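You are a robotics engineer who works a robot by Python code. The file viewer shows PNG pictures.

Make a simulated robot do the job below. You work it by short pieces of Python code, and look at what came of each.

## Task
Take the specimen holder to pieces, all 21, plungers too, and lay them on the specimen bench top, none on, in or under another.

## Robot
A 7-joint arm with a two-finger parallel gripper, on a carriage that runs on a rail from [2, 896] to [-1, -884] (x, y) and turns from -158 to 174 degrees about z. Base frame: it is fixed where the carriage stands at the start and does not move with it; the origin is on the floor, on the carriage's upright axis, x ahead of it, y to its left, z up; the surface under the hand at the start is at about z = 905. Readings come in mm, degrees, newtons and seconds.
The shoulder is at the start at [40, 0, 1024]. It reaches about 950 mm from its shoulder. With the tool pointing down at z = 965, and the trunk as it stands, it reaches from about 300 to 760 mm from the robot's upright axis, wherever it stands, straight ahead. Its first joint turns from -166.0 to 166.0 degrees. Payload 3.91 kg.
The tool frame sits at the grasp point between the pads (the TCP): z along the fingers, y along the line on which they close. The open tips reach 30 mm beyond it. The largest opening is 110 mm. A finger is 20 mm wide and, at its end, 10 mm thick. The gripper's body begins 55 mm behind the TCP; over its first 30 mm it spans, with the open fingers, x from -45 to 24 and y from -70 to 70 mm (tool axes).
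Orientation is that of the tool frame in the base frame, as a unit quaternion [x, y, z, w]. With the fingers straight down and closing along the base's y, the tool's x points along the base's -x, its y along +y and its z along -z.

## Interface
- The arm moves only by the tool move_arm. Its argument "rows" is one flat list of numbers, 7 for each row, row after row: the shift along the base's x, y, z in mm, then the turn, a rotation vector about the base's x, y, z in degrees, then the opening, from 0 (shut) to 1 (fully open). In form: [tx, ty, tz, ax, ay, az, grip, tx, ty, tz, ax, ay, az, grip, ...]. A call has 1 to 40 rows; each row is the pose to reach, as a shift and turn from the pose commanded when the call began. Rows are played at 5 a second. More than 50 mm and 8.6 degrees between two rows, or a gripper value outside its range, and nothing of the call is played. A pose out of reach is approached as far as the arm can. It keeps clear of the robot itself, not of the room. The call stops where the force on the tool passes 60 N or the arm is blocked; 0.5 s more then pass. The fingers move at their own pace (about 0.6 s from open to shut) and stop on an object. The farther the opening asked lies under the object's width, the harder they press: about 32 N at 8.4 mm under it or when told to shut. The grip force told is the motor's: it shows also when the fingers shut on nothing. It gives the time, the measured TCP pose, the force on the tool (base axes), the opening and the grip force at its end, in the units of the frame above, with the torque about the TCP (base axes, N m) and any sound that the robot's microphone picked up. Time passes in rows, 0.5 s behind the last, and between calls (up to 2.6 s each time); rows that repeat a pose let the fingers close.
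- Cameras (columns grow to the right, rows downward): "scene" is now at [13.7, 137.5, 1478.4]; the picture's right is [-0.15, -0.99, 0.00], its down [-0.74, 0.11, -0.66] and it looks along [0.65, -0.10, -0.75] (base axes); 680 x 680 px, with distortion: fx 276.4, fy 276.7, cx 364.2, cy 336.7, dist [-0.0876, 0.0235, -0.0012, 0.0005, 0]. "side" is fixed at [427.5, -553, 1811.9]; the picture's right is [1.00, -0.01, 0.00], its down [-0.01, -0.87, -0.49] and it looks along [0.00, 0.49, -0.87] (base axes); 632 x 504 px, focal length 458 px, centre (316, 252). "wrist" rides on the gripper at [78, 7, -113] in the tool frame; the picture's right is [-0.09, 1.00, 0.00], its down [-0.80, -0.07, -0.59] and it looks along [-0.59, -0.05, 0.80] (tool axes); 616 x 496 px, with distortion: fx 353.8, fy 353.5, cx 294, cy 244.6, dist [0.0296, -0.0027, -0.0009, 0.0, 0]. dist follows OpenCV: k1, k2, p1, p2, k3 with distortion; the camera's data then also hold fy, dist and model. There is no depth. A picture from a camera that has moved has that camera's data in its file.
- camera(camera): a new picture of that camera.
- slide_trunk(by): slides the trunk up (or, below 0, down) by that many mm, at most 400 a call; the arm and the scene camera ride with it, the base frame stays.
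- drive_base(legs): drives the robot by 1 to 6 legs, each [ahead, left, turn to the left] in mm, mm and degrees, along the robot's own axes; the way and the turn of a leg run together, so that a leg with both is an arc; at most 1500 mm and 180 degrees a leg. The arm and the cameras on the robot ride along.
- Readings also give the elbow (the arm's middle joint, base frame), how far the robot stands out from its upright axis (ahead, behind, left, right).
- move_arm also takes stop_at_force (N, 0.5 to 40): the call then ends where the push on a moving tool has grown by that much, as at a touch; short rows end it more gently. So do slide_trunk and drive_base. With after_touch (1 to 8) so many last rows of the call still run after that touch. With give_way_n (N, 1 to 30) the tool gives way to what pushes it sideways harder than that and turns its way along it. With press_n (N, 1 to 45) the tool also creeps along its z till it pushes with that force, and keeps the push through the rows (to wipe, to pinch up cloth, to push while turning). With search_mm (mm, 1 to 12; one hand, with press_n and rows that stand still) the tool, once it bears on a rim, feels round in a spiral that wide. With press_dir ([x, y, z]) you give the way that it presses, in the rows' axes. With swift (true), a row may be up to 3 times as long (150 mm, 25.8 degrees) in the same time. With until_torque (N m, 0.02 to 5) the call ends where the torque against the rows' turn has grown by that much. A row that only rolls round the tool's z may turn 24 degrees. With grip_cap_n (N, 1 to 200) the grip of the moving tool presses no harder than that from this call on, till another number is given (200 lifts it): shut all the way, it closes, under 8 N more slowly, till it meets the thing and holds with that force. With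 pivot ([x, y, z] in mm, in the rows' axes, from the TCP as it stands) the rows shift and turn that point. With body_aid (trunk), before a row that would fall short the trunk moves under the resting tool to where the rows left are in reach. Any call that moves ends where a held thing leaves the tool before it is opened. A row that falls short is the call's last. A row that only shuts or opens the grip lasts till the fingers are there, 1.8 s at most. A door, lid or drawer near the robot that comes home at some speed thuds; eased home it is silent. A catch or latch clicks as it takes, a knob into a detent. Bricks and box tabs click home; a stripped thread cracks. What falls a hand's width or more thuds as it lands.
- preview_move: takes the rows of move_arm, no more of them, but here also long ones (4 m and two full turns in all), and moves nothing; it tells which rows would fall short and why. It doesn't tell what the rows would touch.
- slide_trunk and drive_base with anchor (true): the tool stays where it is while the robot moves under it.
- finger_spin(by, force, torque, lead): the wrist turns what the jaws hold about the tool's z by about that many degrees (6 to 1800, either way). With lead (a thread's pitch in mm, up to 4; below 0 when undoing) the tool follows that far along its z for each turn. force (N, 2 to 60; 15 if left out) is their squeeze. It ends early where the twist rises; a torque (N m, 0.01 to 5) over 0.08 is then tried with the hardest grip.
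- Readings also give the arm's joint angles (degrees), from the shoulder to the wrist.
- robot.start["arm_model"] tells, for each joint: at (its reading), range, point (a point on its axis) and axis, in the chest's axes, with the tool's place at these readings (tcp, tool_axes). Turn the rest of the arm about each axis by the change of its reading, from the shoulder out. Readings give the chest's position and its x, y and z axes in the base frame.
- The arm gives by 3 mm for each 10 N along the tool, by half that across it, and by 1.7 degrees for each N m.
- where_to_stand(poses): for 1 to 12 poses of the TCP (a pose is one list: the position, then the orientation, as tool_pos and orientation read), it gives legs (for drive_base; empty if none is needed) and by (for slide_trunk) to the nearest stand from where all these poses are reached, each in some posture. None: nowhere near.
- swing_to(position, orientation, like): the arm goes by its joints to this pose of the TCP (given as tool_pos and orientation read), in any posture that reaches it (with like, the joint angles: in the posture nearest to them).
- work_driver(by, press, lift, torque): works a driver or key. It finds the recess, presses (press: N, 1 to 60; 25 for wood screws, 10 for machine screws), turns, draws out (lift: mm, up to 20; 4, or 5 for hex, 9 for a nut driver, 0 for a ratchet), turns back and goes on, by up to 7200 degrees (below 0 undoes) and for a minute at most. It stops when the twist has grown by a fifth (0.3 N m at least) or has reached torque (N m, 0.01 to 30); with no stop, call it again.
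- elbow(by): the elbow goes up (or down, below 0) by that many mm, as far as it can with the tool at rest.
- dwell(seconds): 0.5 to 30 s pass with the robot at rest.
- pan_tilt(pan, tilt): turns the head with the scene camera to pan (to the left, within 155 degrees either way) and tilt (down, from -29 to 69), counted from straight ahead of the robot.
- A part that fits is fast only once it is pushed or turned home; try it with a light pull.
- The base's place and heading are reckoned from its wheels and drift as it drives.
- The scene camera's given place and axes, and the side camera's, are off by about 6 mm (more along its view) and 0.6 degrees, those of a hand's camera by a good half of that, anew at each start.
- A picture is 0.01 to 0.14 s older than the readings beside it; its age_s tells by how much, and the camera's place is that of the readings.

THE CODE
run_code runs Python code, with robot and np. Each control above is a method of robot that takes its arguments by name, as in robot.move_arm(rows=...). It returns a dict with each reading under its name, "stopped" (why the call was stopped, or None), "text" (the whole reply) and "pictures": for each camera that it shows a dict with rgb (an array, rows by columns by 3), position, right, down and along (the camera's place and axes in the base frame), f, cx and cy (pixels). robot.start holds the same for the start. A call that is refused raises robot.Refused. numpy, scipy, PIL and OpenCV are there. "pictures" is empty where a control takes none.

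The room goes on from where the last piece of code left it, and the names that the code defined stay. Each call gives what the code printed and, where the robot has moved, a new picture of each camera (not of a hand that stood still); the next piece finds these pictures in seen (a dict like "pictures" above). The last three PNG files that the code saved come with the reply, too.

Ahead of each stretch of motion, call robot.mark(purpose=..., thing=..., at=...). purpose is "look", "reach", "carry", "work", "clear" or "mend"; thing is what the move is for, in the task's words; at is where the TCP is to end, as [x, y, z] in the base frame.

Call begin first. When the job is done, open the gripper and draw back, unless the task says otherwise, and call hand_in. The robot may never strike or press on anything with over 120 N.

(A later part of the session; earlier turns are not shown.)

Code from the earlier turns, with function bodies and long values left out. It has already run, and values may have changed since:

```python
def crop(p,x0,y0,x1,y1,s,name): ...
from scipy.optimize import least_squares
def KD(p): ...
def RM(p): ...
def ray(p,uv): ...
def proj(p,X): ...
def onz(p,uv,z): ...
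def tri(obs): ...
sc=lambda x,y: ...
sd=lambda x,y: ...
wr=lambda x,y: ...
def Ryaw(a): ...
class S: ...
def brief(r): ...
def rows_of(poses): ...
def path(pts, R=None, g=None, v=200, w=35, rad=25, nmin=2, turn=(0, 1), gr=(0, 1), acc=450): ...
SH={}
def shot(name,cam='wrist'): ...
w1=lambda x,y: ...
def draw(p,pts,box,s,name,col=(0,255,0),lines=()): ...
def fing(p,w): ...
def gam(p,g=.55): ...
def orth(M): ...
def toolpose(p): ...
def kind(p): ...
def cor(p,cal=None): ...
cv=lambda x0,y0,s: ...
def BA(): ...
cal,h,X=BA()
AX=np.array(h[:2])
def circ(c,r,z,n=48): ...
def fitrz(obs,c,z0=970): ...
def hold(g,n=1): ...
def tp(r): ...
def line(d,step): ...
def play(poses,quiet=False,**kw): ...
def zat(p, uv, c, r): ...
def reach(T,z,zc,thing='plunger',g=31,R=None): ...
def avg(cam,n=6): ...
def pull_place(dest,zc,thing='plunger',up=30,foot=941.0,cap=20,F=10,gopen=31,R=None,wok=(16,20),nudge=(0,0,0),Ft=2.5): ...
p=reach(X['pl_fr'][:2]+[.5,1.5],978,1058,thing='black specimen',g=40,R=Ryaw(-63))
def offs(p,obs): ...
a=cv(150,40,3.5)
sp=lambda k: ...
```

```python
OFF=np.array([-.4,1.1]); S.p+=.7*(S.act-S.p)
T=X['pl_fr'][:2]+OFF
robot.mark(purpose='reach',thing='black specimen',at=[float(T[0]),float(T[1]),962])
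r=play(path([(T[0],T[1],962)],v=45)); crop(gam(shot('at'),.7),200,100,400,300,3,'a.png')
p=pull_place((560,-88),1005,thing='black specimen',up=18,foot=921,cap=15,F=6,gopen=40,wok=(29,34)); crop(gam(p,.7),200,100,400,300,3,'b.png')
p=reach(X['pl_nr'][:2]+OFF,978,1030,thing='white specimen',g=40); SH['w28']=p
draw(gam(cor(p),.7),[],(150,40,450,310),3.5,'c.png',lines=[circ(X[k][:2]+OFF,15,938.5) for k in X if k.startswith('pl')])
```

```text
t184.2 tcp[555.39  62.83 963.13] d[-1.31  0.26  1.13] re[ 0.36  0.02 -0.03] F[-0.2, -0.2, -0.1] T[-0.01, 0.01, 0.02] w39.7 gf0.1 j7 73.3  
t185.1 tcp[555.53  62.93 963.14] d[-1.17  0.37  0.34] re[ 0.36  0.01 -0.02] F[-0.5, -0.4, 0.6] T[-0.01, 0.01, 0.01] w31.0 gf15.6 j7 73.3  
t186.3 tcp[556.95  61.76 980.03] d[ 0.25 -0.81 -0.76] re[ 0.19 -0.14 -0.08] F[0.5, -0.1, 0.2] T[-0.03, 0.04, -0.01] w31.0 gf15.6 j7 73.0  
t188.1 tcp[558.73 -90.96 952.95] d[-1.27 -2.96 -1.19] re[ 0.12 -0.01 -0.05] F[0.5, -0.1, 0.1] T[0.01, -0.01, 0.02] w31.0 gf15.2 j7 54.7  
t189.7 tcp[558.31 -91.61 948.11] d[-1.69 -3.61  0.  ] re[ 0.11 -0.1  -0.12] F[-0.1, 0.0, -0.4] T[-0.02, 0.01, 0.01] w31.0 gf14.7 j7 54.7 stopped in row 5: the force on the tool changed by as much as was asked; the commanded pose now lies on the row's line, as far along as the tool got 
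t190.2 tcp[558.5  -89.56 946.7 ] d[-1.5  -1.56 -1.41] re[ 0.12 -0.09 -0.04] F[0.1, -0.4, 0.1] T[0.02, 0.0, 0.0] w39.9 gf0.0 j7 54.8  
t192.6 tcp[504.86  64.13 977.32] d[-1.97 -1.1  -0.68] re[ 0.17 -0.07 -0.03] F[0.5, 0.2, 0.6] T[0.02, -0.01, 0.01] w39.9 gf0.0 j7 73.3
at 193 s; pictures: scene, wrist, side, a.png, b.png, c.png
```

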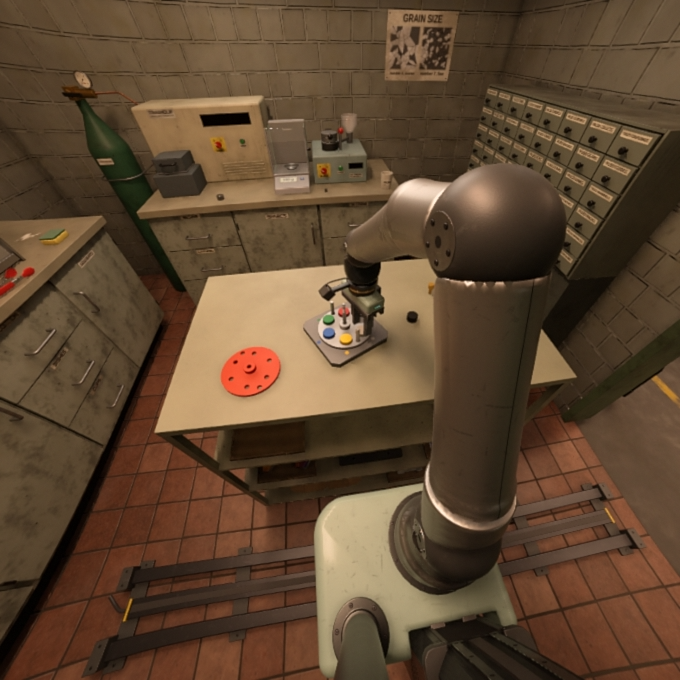

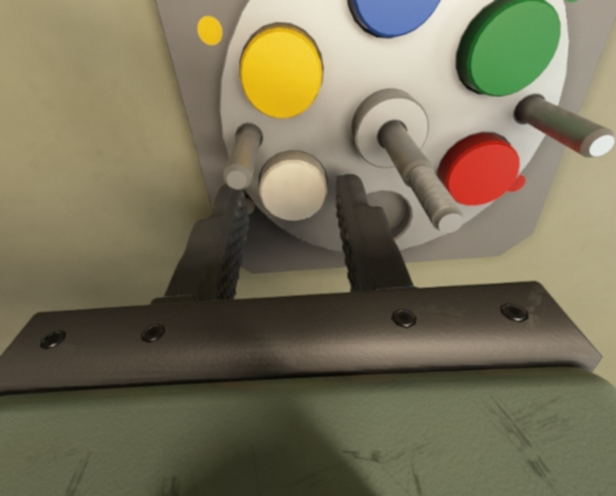

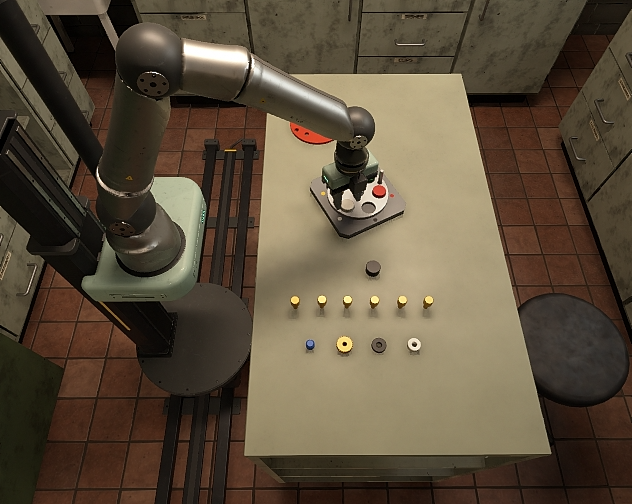

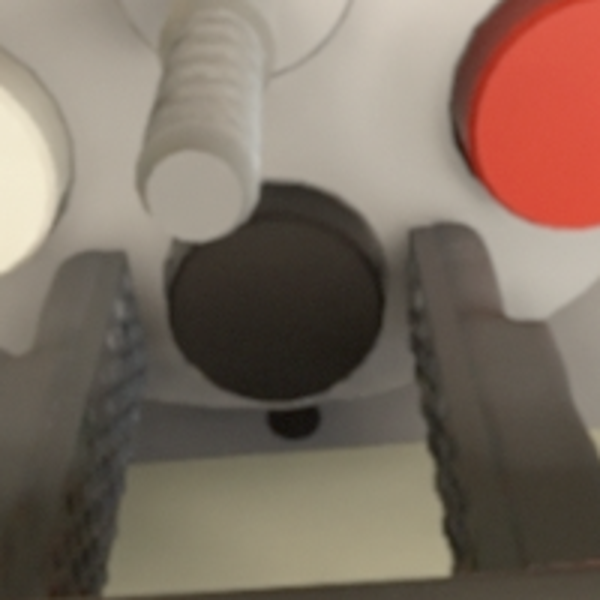

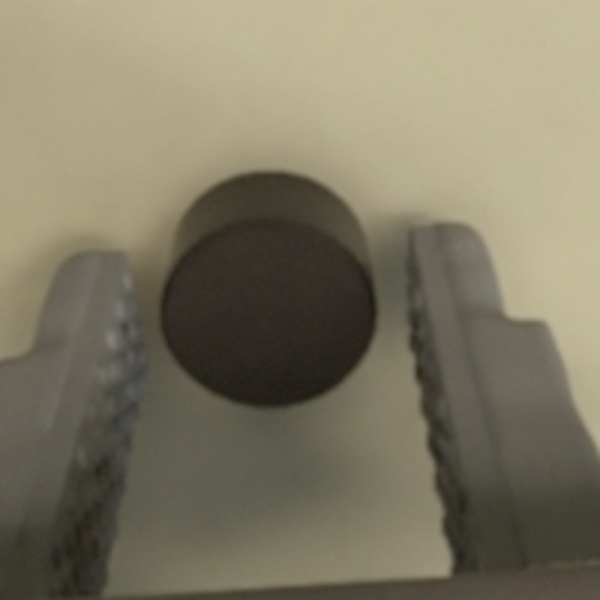

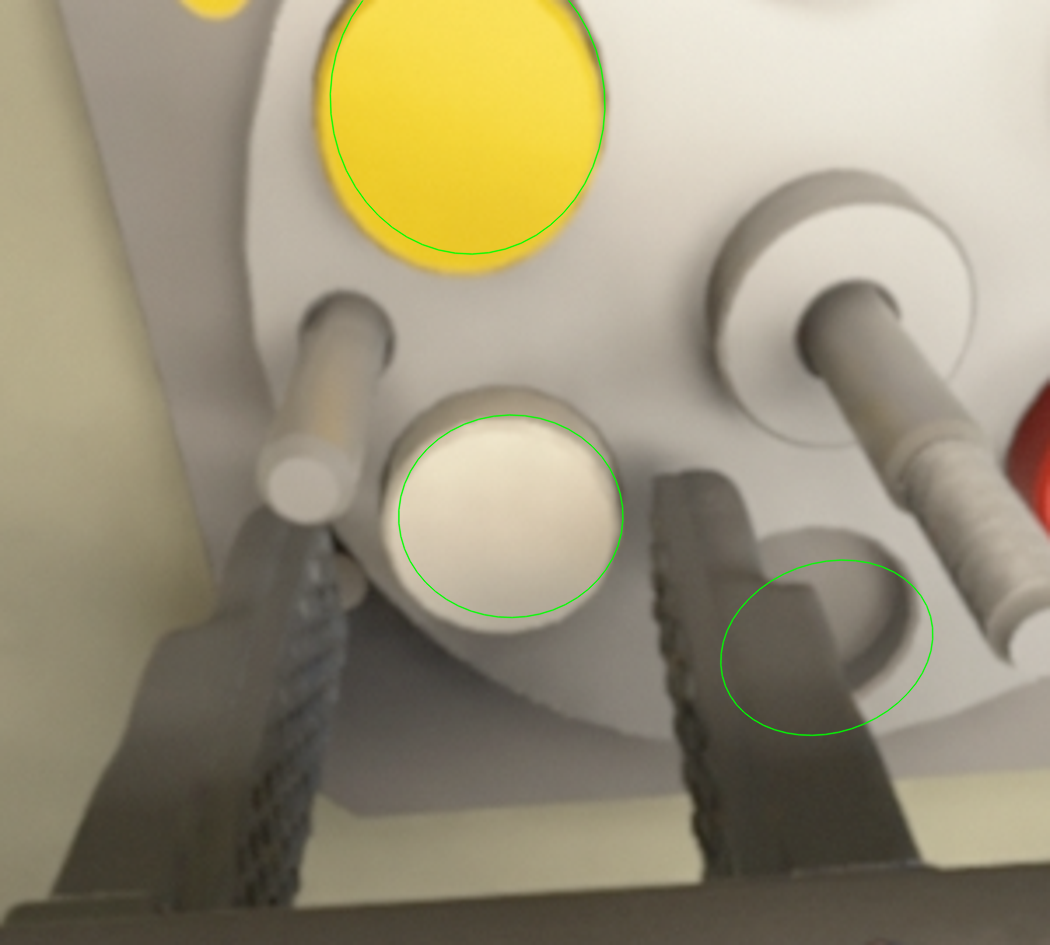

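```python
def rel(p,uv,dz):
    c_,Rt=toolpose(p); return (onz(cor(p),uv,c_[2]-dz)-c_)[:2]
e=rel(SH['w28'],cv(150,40,3.5)(500,527),38.5); print('white off',e)
T=X['pl_nr'][:2]+OFF; S.p[:2]-=.8*e
robot.mark(purpose='reach',thing='white specimen',at=[float(T[0]),float(T[1]),963])
r=play(path([(T[0],T[1],963)],v=45)); crop(gam(shot('at'),.7),200,100,400,300,3,'a.png')
p=pull_place((500,-88),1012,thing='white specimen',up=18,foot=920.5,cap=15,F=6,gopen=41,wok=(29,34)); crop(gam(p,.7),200,100,400,300,3,'b.png')
p=reach(X['pl_far'][:2]+OFF,963.5,1042,thing='red specimen',g=41); SH['w29']=p
crop(gam(p,.7),150,40,450,310,3.5,'c.png')
```

```text
white off [ 0.94 -0.04]
t193.4 tcp[506.8   64.39 960.85] d[-0.03 -0.85 -2.15] re[ 0.2   0.   -0.05] F[-0.4, -0.2, 0.0] T[0.0, 0.01, 0.0] w39.9 gf0.1 j7 73.4  
t194.4 tcp[506.45  64.03 961.04] d[-0.39 -1.2  -0.45] re[ 0.29 -0.01 -0.11] F[0.0, -0.6, -0.3] T[0.01, -0.03, -0.02] w30.9 gf15.6 j7 73.4  
t195.5 tcp[506.11  65.43 980.38] d[-0.72  0.19  0.89] re[ 0.12 -0.06 -0.06] F[-0.4, 0.4, -0.1] T[-0.01, 0.02, 0.01] w30.9 gf15.0 j7 73.2  
t197.5 tcp[500.78 -91.15 953.35] d[ 0.78 -3.15  0.8 ] re[ 0.07 -0.07 -0.02] F[0.0, -0.6, -1.3] T[0.02, 0.02, 0.02] w30.9 gf15.1 j7 52.0  
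t199.1 tcp[499.23 -89.54 945.74] d[-0.77 -1.54  0.  ] re[ 0.13 -0.01 -0.05] F[-0.4, -1.0, 0.3] T[0.02, -0.01, 0.0] w30.9 gf15.8 j7 53.1 stopped in row 6: the force on the tool changed by as much as was asked; the commanded pose now lies on the row's line, as far along as the tool got 
t199.8 tcp[499.13 -90.04 945.64] d[-0.87 -2.04 -0.1 ] re[ 0.13 -0.02 -0.06] F[-0.2, 0.2, 0.0] T[-0.04, -0.02, -0.01] w40.9 gf0.2 j7 53.0  
t202.1 tcp[582.91 104.07 964.18] d[-0.98 -0.34  0.68] re[ 0.17 -0.    0.02] F[-0.9, 0.0, -0.1] T[-0.01, -0.01, -0.01] w40.9 gf0.0 j7 76.6
at 202 s; pictures: scene, wrist, side, a.png, b.png, c.png
```

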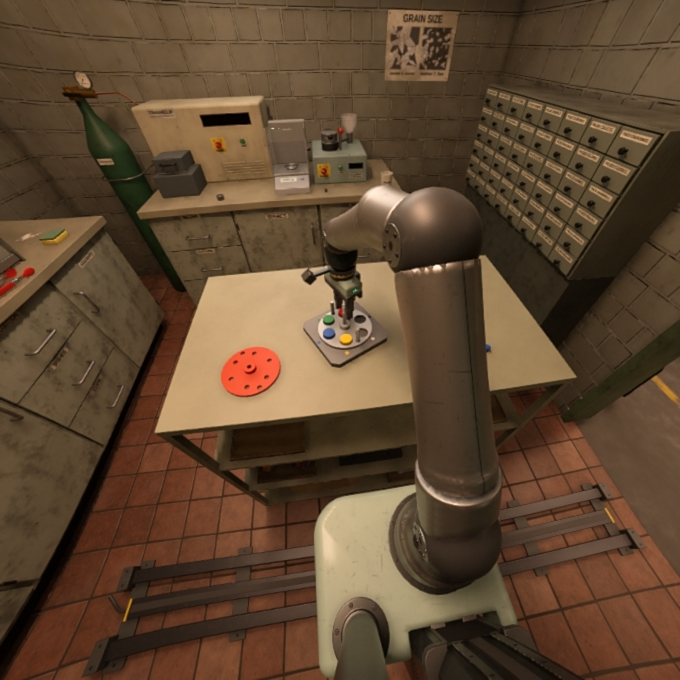

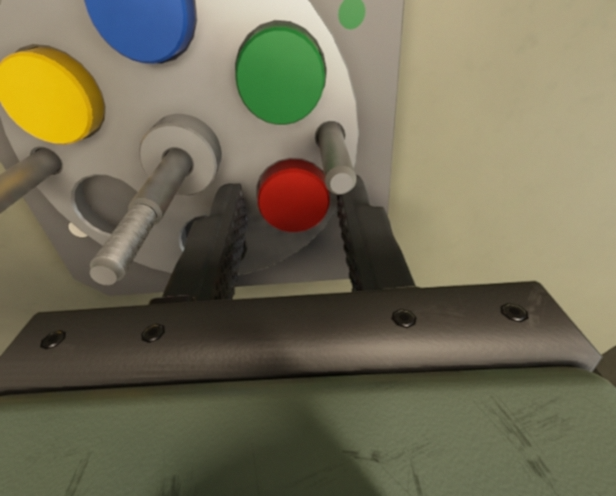

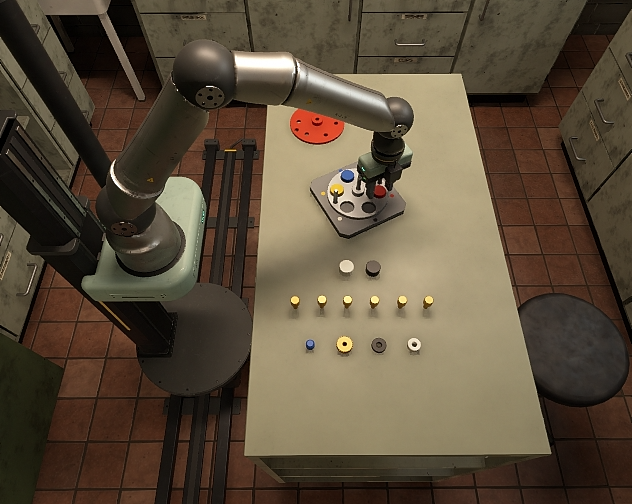

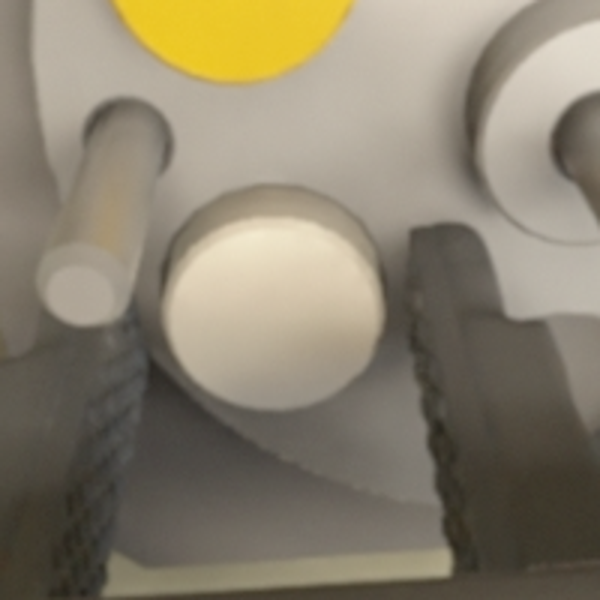

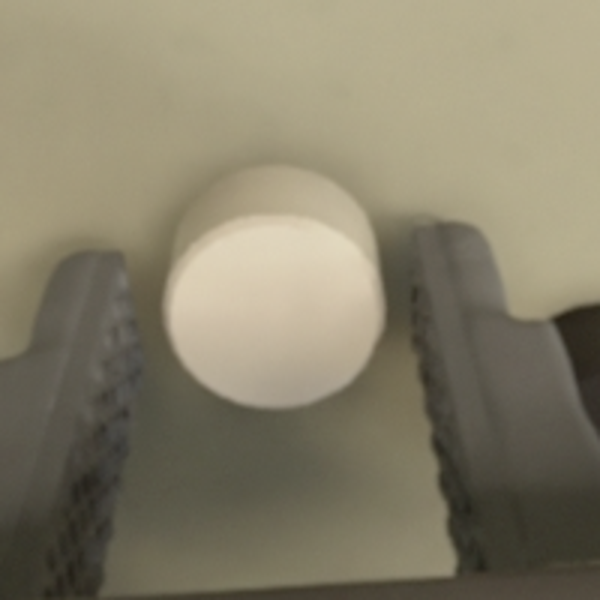

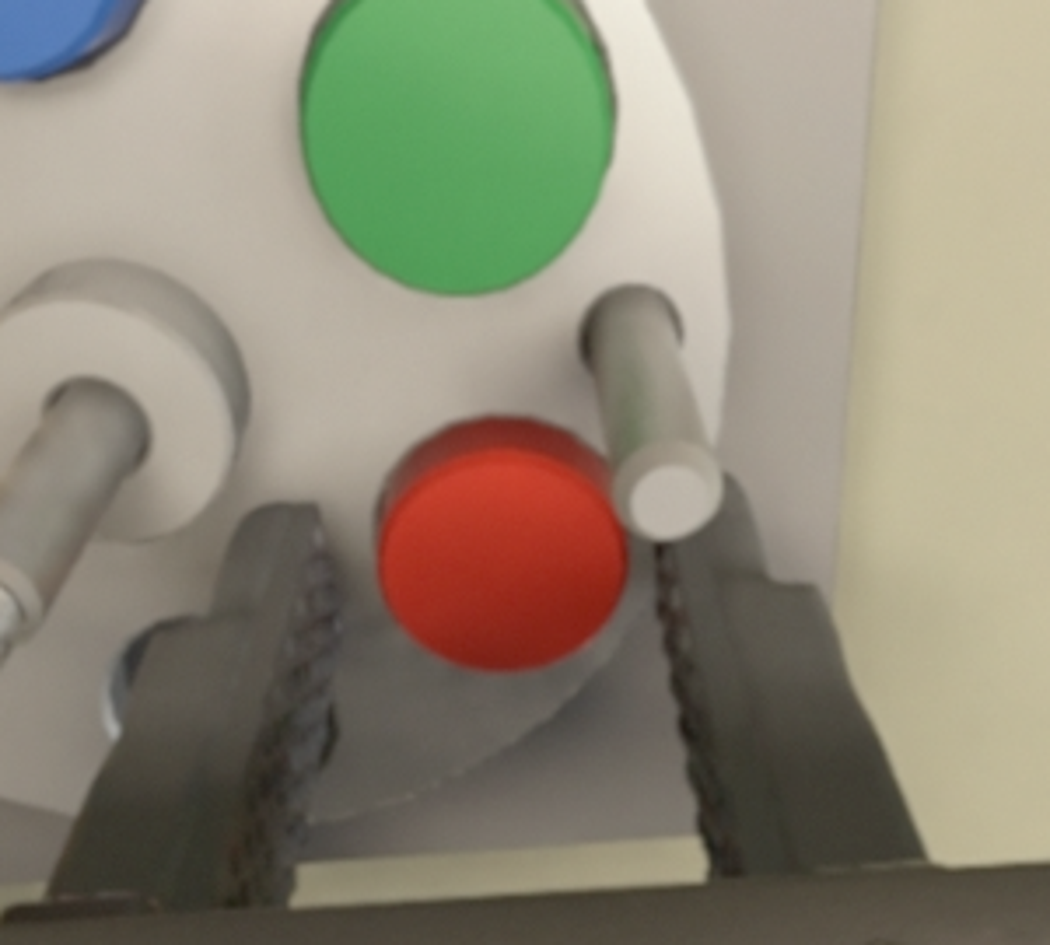

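```python
S.p[:2]-=[.8,.4]
p=pull_place((620,-88),1012,thing='red specimen',up=18,foot=920.5,cap=15,F=6,gopen=41,wok=(29,34),nudge=np.array([.8,.4,-2])); crop(gam(p,.7),200,100,400,300,3,'a.png')
p=reach(X['pl_near'][:2]+OFF,962.5,1060,thing='yellow specimen',g=41); SH['w30']=p
crop(gam(p,.7),200,100,400,300,3,'b.png')
```

```text
t203.2 tcp[583.89 103.3  962.73] d[ 0.01 -1.12  0.75] re[ 0.16 -0.06 -0.07] F[-0.9, 0.6, -0.7] T[0.02, 0.02, 0.0] w31.0 gf12.4 j7 76.6  
t204.4 tcp[583.14 103.06 979.89] d[-0.75 -1.36 -0.09] re[ 0.14 -0.13 -0.07] F[-0.1, -0.6, -0.1] T[-0.01, 0.02, 0.03] w31.0 gf12.6 j7 76.4  
t206.4 tcp[619.84 -89.31 954.41] d[-0.16 -1.31  0.18] re[ 0.19 -0.08 -0.01] F[0.5, -0.3, -0.7] T[0.01, -0.02, -0.02] w31.0 gf12.4 j7 56.1  
t208.1 tcp[619.79 -89.17 947.09] d[-0.21 -1.17  0.  ] re[ 0.18 -0.02 -0.09] F[0.7, 0.3, -0.1] T[0.02, 0.03, 0.02] w31.0 gf12.7 j7 56.1 stopped in row 6: the force on the tool changed by as much as was asked; the commanded pose now lies on the row's line, as far along as the tool got 
t208.6 tcp[618.59 -89.68 945.74] d[-1.41 -1.68 -1.35] re[ 0.16 -0.08 -0.03] F[-0.5, 0.7, 0.2] T[0.02, 0.0, 0.0] w41.1 gf0.1 j7 56.0  
t211.3 tcp[484.07 111.15 961.18] d[ 0.07  1.51 -1.32] re[ 0.14  0.08 -0.12] F[1.0, 0.4, -0.1] T[-0.01, -0.02, 0.01] w41.0 gf0.0 j7 79.9
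at 211 s; pictures: scene, wrist, side, a.png, b.png
```

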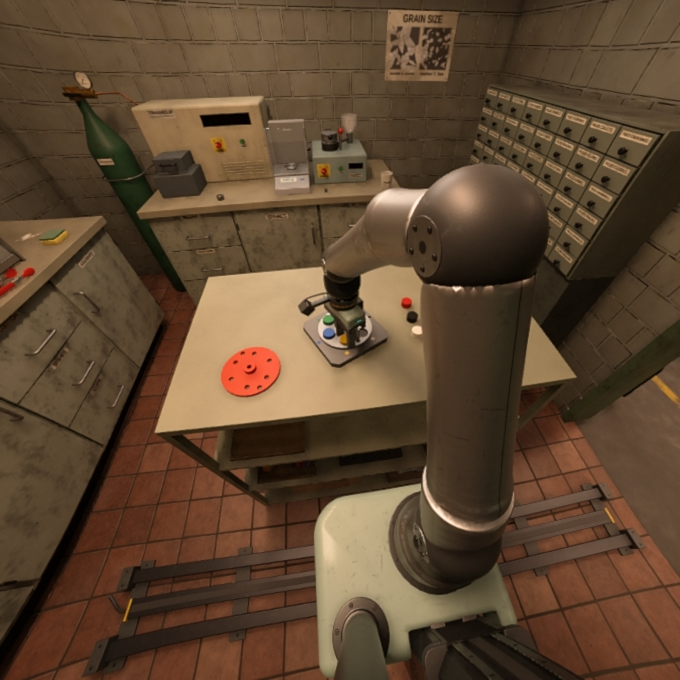

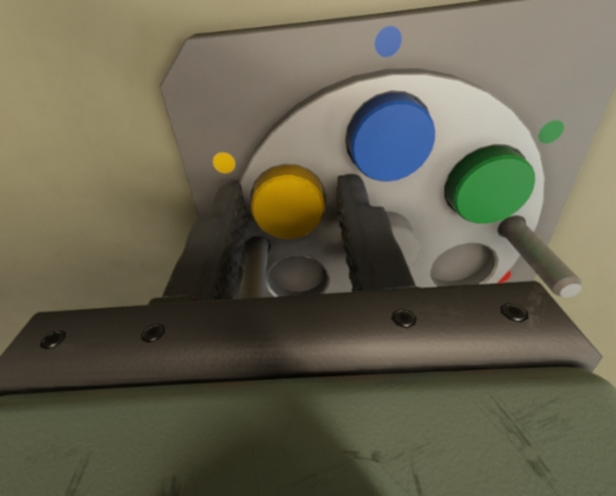

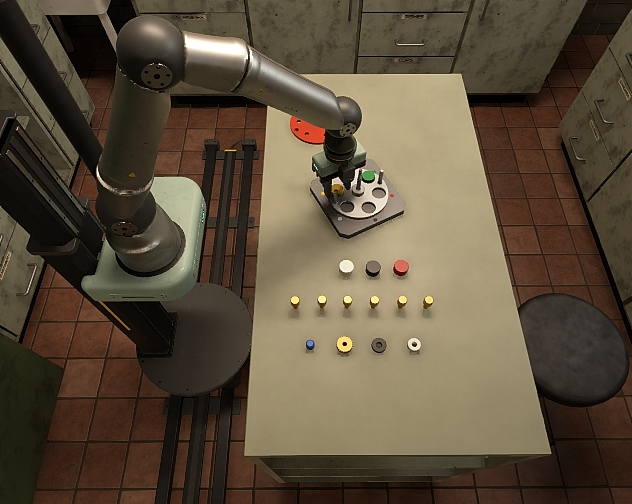

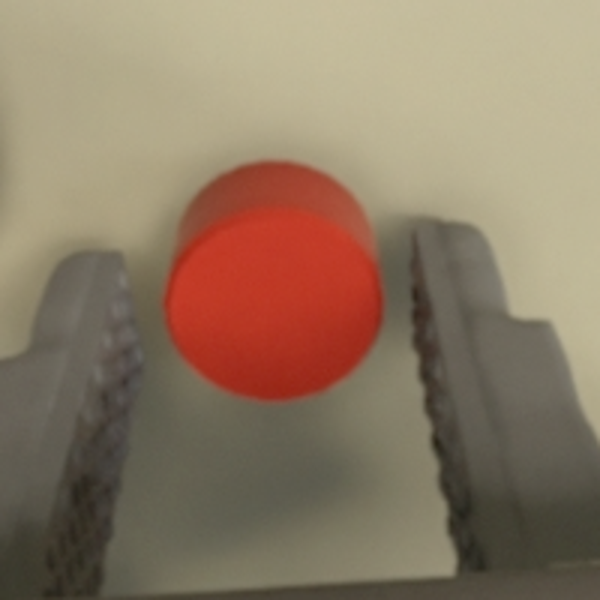

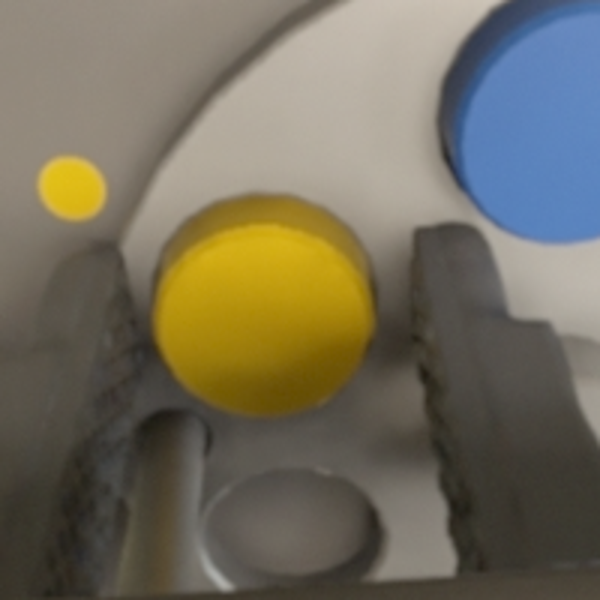

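```python
S.p[:2]+=[.5,.3]
p=pull_place((440,-88),1045,thing='yellow specimen',up=18,foot=920.5,cap=15,F=6,gopen=41,wok=(29,34)); crop(gam(p,.7),200,100,400,300,3,'a.png')
p=reach(X['pl_nl'][:2]+OFF,962.5,1072,thing='blue specimen',g=42); SH['w31']=p
crop(gam(p,.7),200,100,400,300,3,'b.png')
```

```text
t212.3 tcp[483.41 111.05 961.59] d[-1.09  1.12  0.02] re[-0.08  0.02 -0.03] F[-0.4, 0.0, -0.1] T[0.01, -0.01, 0.01] w30.9 gf12.2 j7 80.0  
t213.5 tcp[484.17 108.5  979.32] d[-0.32 -1.43 -0.25] re[ 0.07 -0.04 -0.14] F[0.0, -0.3, 0.6] T[-0.01, 0.01, 0.01] w30.9 gf12.8 j7 79.6  
t215.9 tcp[440.75 -89.6  952.03] d[ 0.75 -1.6  -1.06] re[ 0.01 -0.09 -0.08] F[0.3, -0.4, 0.3] T[0.01, -0.01, 0.0] w30.9 gf12.7 j7 49.8  
t217.6 tcp[440.6  -88.63 945.65] d[ 0.6  -0.63  0.  ] re[0.02 0.05 0.01] F[0.2, 0.5, -0.7] T[-0.03, -0.02, 0.01] w30.9 gf12.8 j7 49.7 stopped in row 6: the force on the tool changed by as much as was asked; the commanded pose now lies on the row's line, as far along as the tool got 
t218.2 tcp[440.04 -89.11 945.55] d[ 0.04 -1.11 -0.1 ] re[ 0.07 -0.07 -0.14] F[-0.7, -0.5, -0.2] T[-0.01, 0.0, -0.01] w41.1 gf0.0 j7 49.7  
t221.1 tcp[511.76 151.28 962.26] d[ 0.63 -0.25 -0.24] re[ 0.05 -0.04 -0.08] F[-0.1, 1.1, 0.4] T[-0.03, 0.0, -0.01] w41.1 gf0.1 j7 84.0
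at 221 s; pictures: scene, wrist, side, a.png, b.png
```

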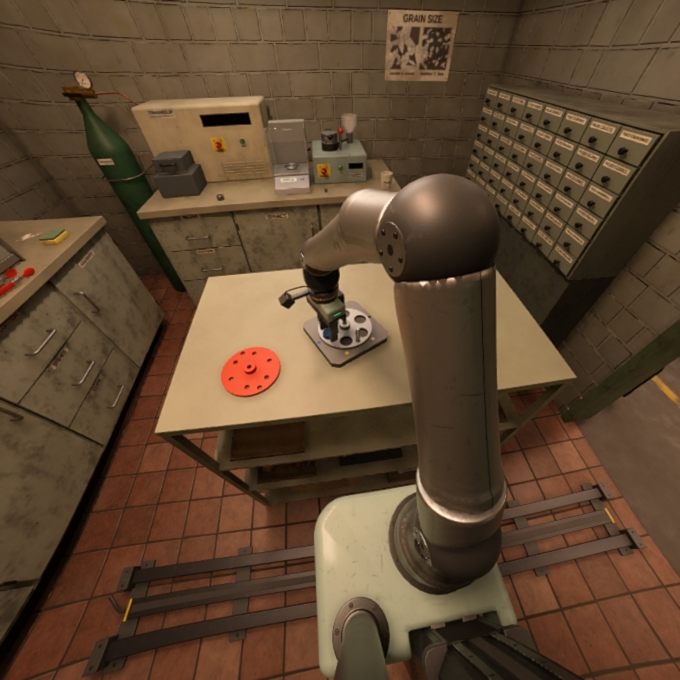

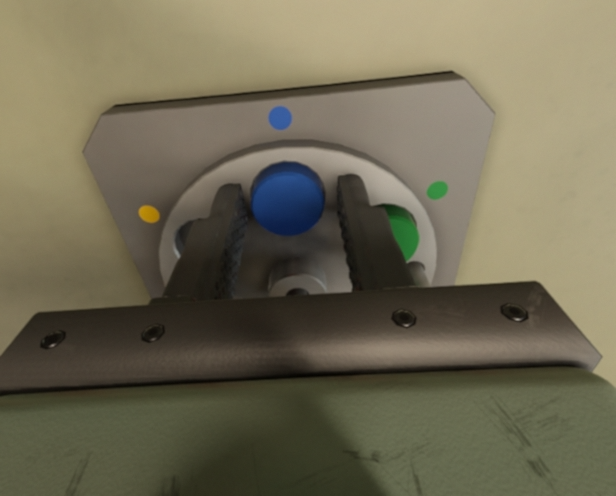

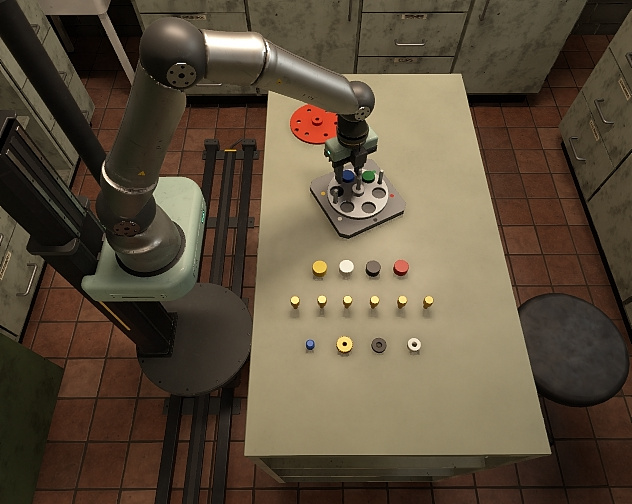

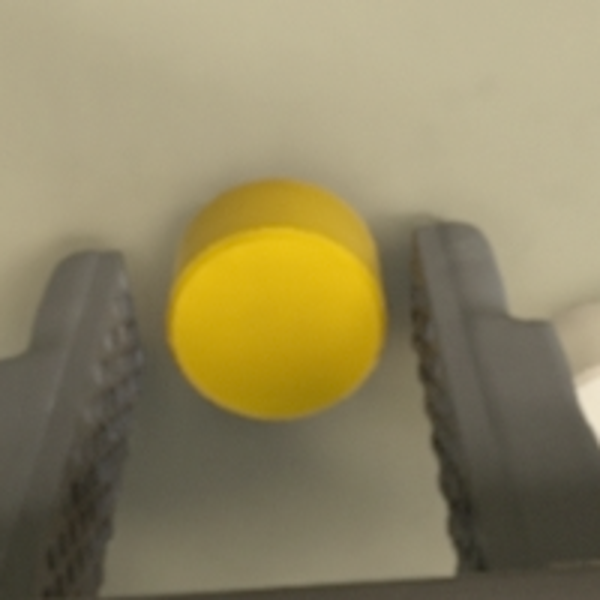

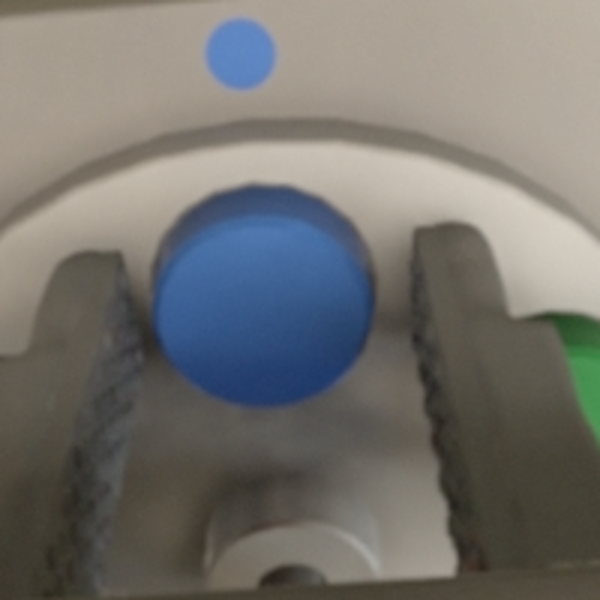

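```python
S.p[:2]+=[.7,.35]
p=pull_place((380,-88),1080,thing='blue specimen',up=18,foot=920.5,cap=15,F=6,gopen=42,wok=(29,34)); crop(gam(p,.7),200,100,400,300,3,'a.png')
p=reach(X['pl_fl'][:2]+OFF,962.5,1075,thing='green specimen',g=42); SH['w32']=p
crop(gam(p,.7),200,100,400,300,3,'b.png')
```

```text
t222.1 tcp[511.23 151.09 962.08] d[-0.6  -0.78 -0.25] re[ 0.    0.02 -0.08] F[-0.3, -0.6, -0.3] T[-0.02, -0.01, 0.0] w31.0 gf12.7 j7 84.0  
t223.3 tcp[510.39 150.61 980.54] d[-1.44 -1.26  0.21] re[ 0.07  0.13 -0.11] F[0.5, -0.1, -0.7] T[0.02, 0.0, 0.01] w31.0 gf12.1 j7 83.7  
t226.2 tcp[378.53 -88.81 953.67] d[-1.47 -0.81  0.09] re[ 0.04 -0.05 -0.04] F[-0.2, -0.4, -0.5] T[0.01, 0.02, 0.02] w31.0 gf12.4 j7 47.2  
t227.7 tcp[378.99 -90.71 946.31] d[-1.01 -2.71  0.  ] re[-0.05  0.1  -0.07] F[0.5, -0.3, -0.1] T[0.01, -0.04, -0.01] w31.0 gf12.3 j7 47.0 stopped in row 5: the force on the tool changed by as much as was asked; the commanded pose now lies on the row's line, as far along as the tool got 
t228.4 tcp[377.61 -88.85 945.09] d[-2.39 -0.85 -1.22] re[ 0.06  0.06 -0.19] F[0.0, 0.6, 0.1] T[-0.03, 0.01, -0.01] w42.0 gf0.1 j7 47.0  
t231.4 tcp[562.79 148.88 961.62] d[ 1.69 -0.25 -0.88] re[ 0.05  0.03 -0.09] F[0.3, 0.0, -0.6] T[0.03, -0.02, 0.01] w42.0 gf0.1 j7 81.0
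at 231 s; pictures: scene, wrist, side, a.png, b.png
```

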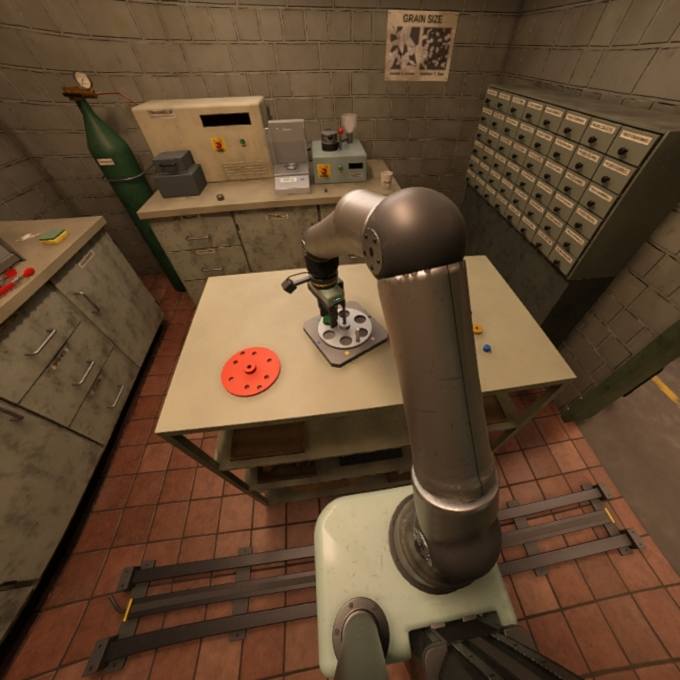

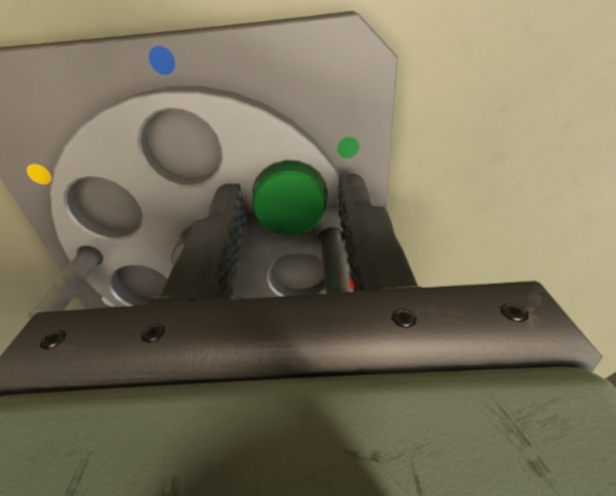

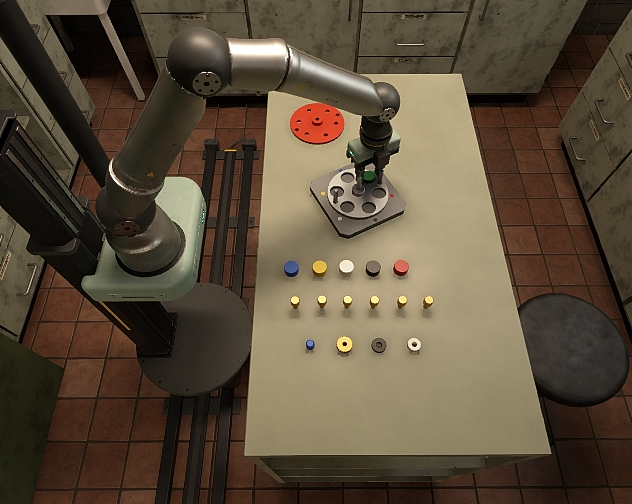

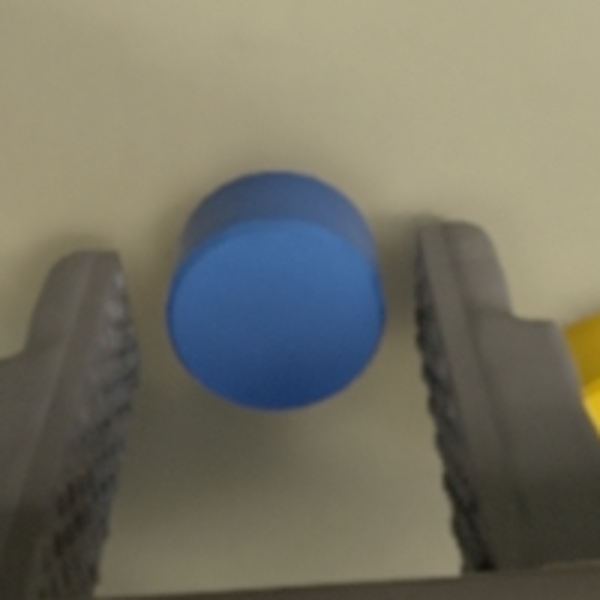

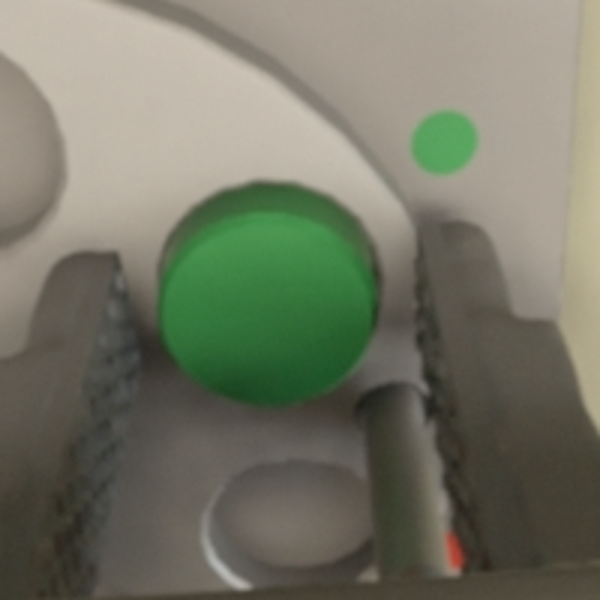

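```python
S.p[:2]+=[.4,.0]
p=pull_place((680,-88),1075,thing='green specimen',up=18,foot=920.5,cap=15,F=6,gopen=43,wok=(29,34)); crop(gam(p,.7),200,100,400,300,3,'a.png')
p=reach(AX+OFF,966,1078,thing='silver specimen disc of the holder',g=43); SH['w33']=p
draw(gam(cor(p),.7),[],(150,40,450,310),3.5,'b.png',lines=[circ(AX+OFF,15,944.5)])
```

```text
t232.4 tcp[562.83 148.99 961.52] d[ 1.33 -0.14 -0.36] re[ 0.06  0.01 -0.1 ] F[0.0, 0.7, -0.1] T[-0.01, -0.01, 0.01] w31.0 gf12.5 j7 81.0  
t233.6 tcp[559.43 146.63 980.39] d[-2.07 -2.5   0.51] re[-0.01  0.04 -0.14] F[0.1, -0.4, -1.1] T[0.04, -0.01, 0.01] w31.0 gf12.6 j7 80.7  
t236.5 tcp[678.74 -88.15 953.31] d[-1.26 -0.15  0.3 ] re[-0.02  0.02 -0.07] F[-0.1, 0.0, -0.5] T[-0.02, 0.0, 0.01] w31.0 gf12.5 j7 55.7  
t238.1 tcp[678.17 -89.78 944.73] d[-1.83 -1.78  0.  ] re[ 0.03  0.07 -0.13] F[0.9, -0.1, -0.2] T[-0.01, 0.0, 0.0] w31.0 gf12.3 j7 55.6 stopped in row 6: the force on the tool changed by as much as was asked; the commanded pose now lies on the row's line, as far along as the tool got 
t238.7 tcp[678.16 -89.77 944.61] d[-1.84 -1.77 -0.11] re[ 0.04  0.08 -0.13] F[-0.5, -0.4, 0.6] T[0.0, -0.03, -0.04] w43.0 gf0.0 j7 55.6  
t241.5 tcp[532.35 105.02 965.83] d[-1.68 -2.03 -0.17] re[-0.04  0.02 -0.06] F[0.2, -0.1, 0.8] T[0.01, 0.0, -0.01] w43.0 gf0.0 j7 76.6
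at 242 s; pictures: scene, wrist, side, a.png, b.png
```

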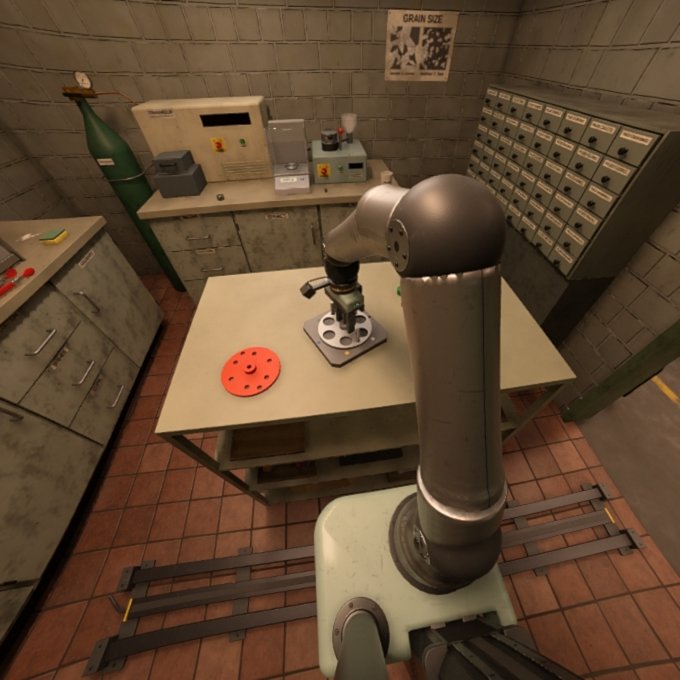

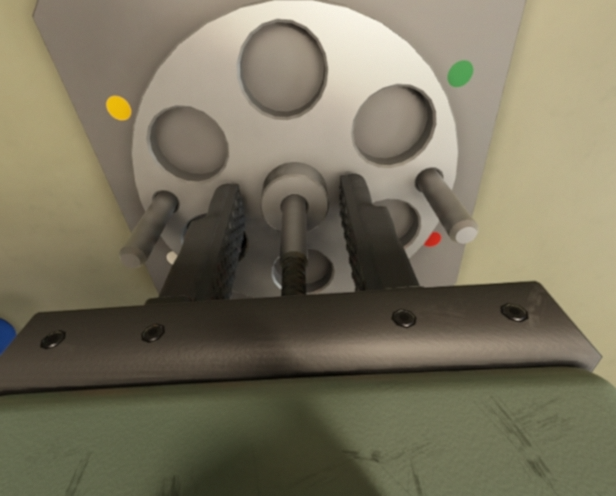

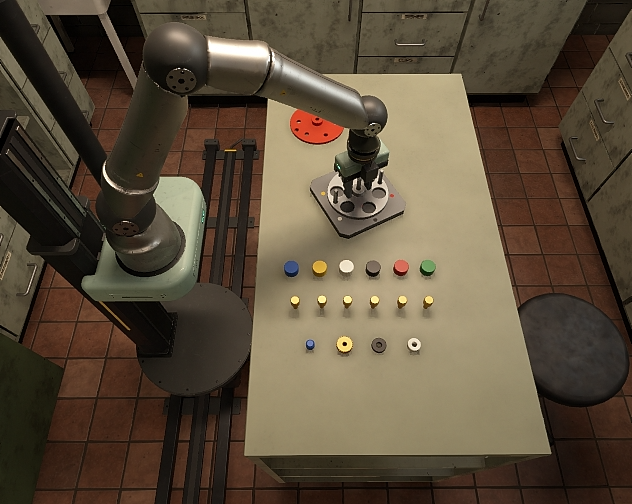

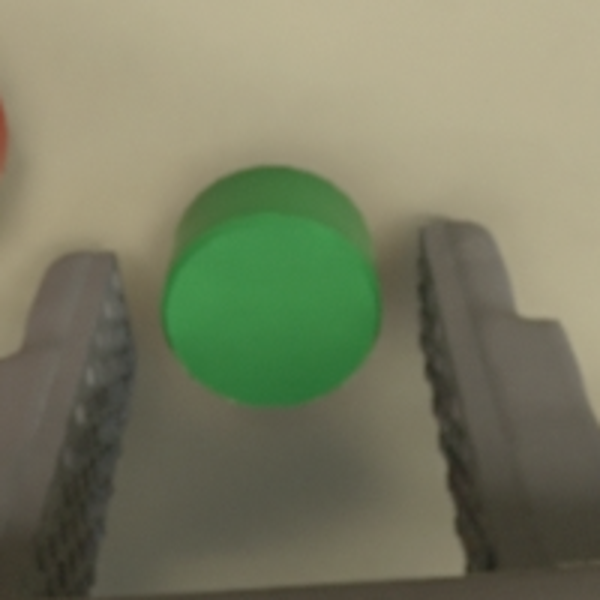

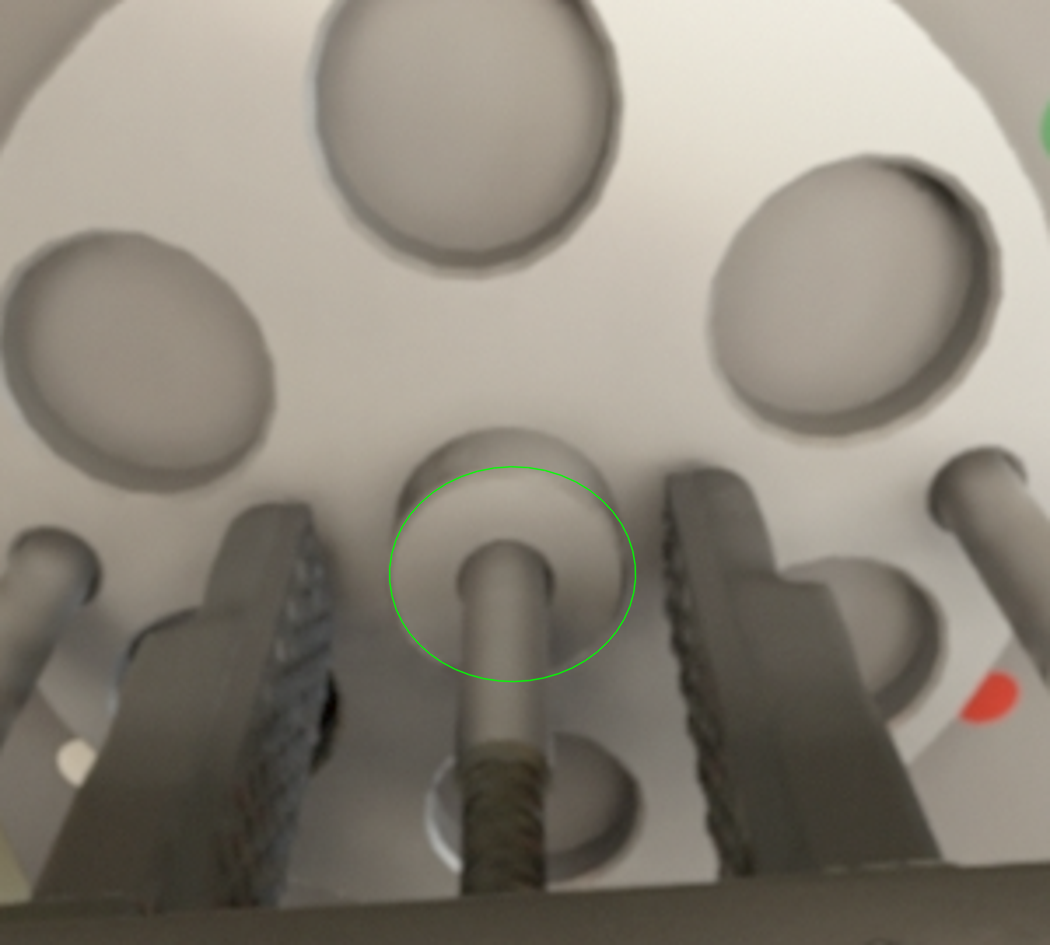

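```python
nd=np.array([1.3,.7,-1.]); S.p[:2]-=nd[:2]
r=play([(S.p+nd,S.R,S.g),(S.p+nd,S.R,0)],grip_cap_n=200); zg=S.act[2]
robot.mark(purpose='carry',thing='silver specimen disc of the holder',at=[620,345,950])
r=play(line((0,0,100),5),stop_at_force=12); p=shot('w34'); q=shot('s34','side'); c=shot('c34','scene')
crop(gam(q,.7),305,135,415,245,9,'a.png')
crop(gam(c,.7),295,270,395,370,10,'b.png')
```

```text
t242.6 tcp[534.17 106.1  965.56] d[ 0.14 -0.95  0.56] re[-0.01  0.09 -0.02] F[0.7, 0.8, -0.4] T[-0.04, 0.01, 0.02] w29.8 gf31.8 j7 76.6  
t247.0 tcp[ 532.61  107.27 1064.07] d[-1.42  0.22 -0.93] re[ 0.02  0.02 -0.18] F[-0.2, 0.6, -9.3] T[0.01, 0.03, 0.02] w29.8 gf32.4 j7 76.1
at 247 s; pictures: scene, wrist, side, a.png, b.png
```

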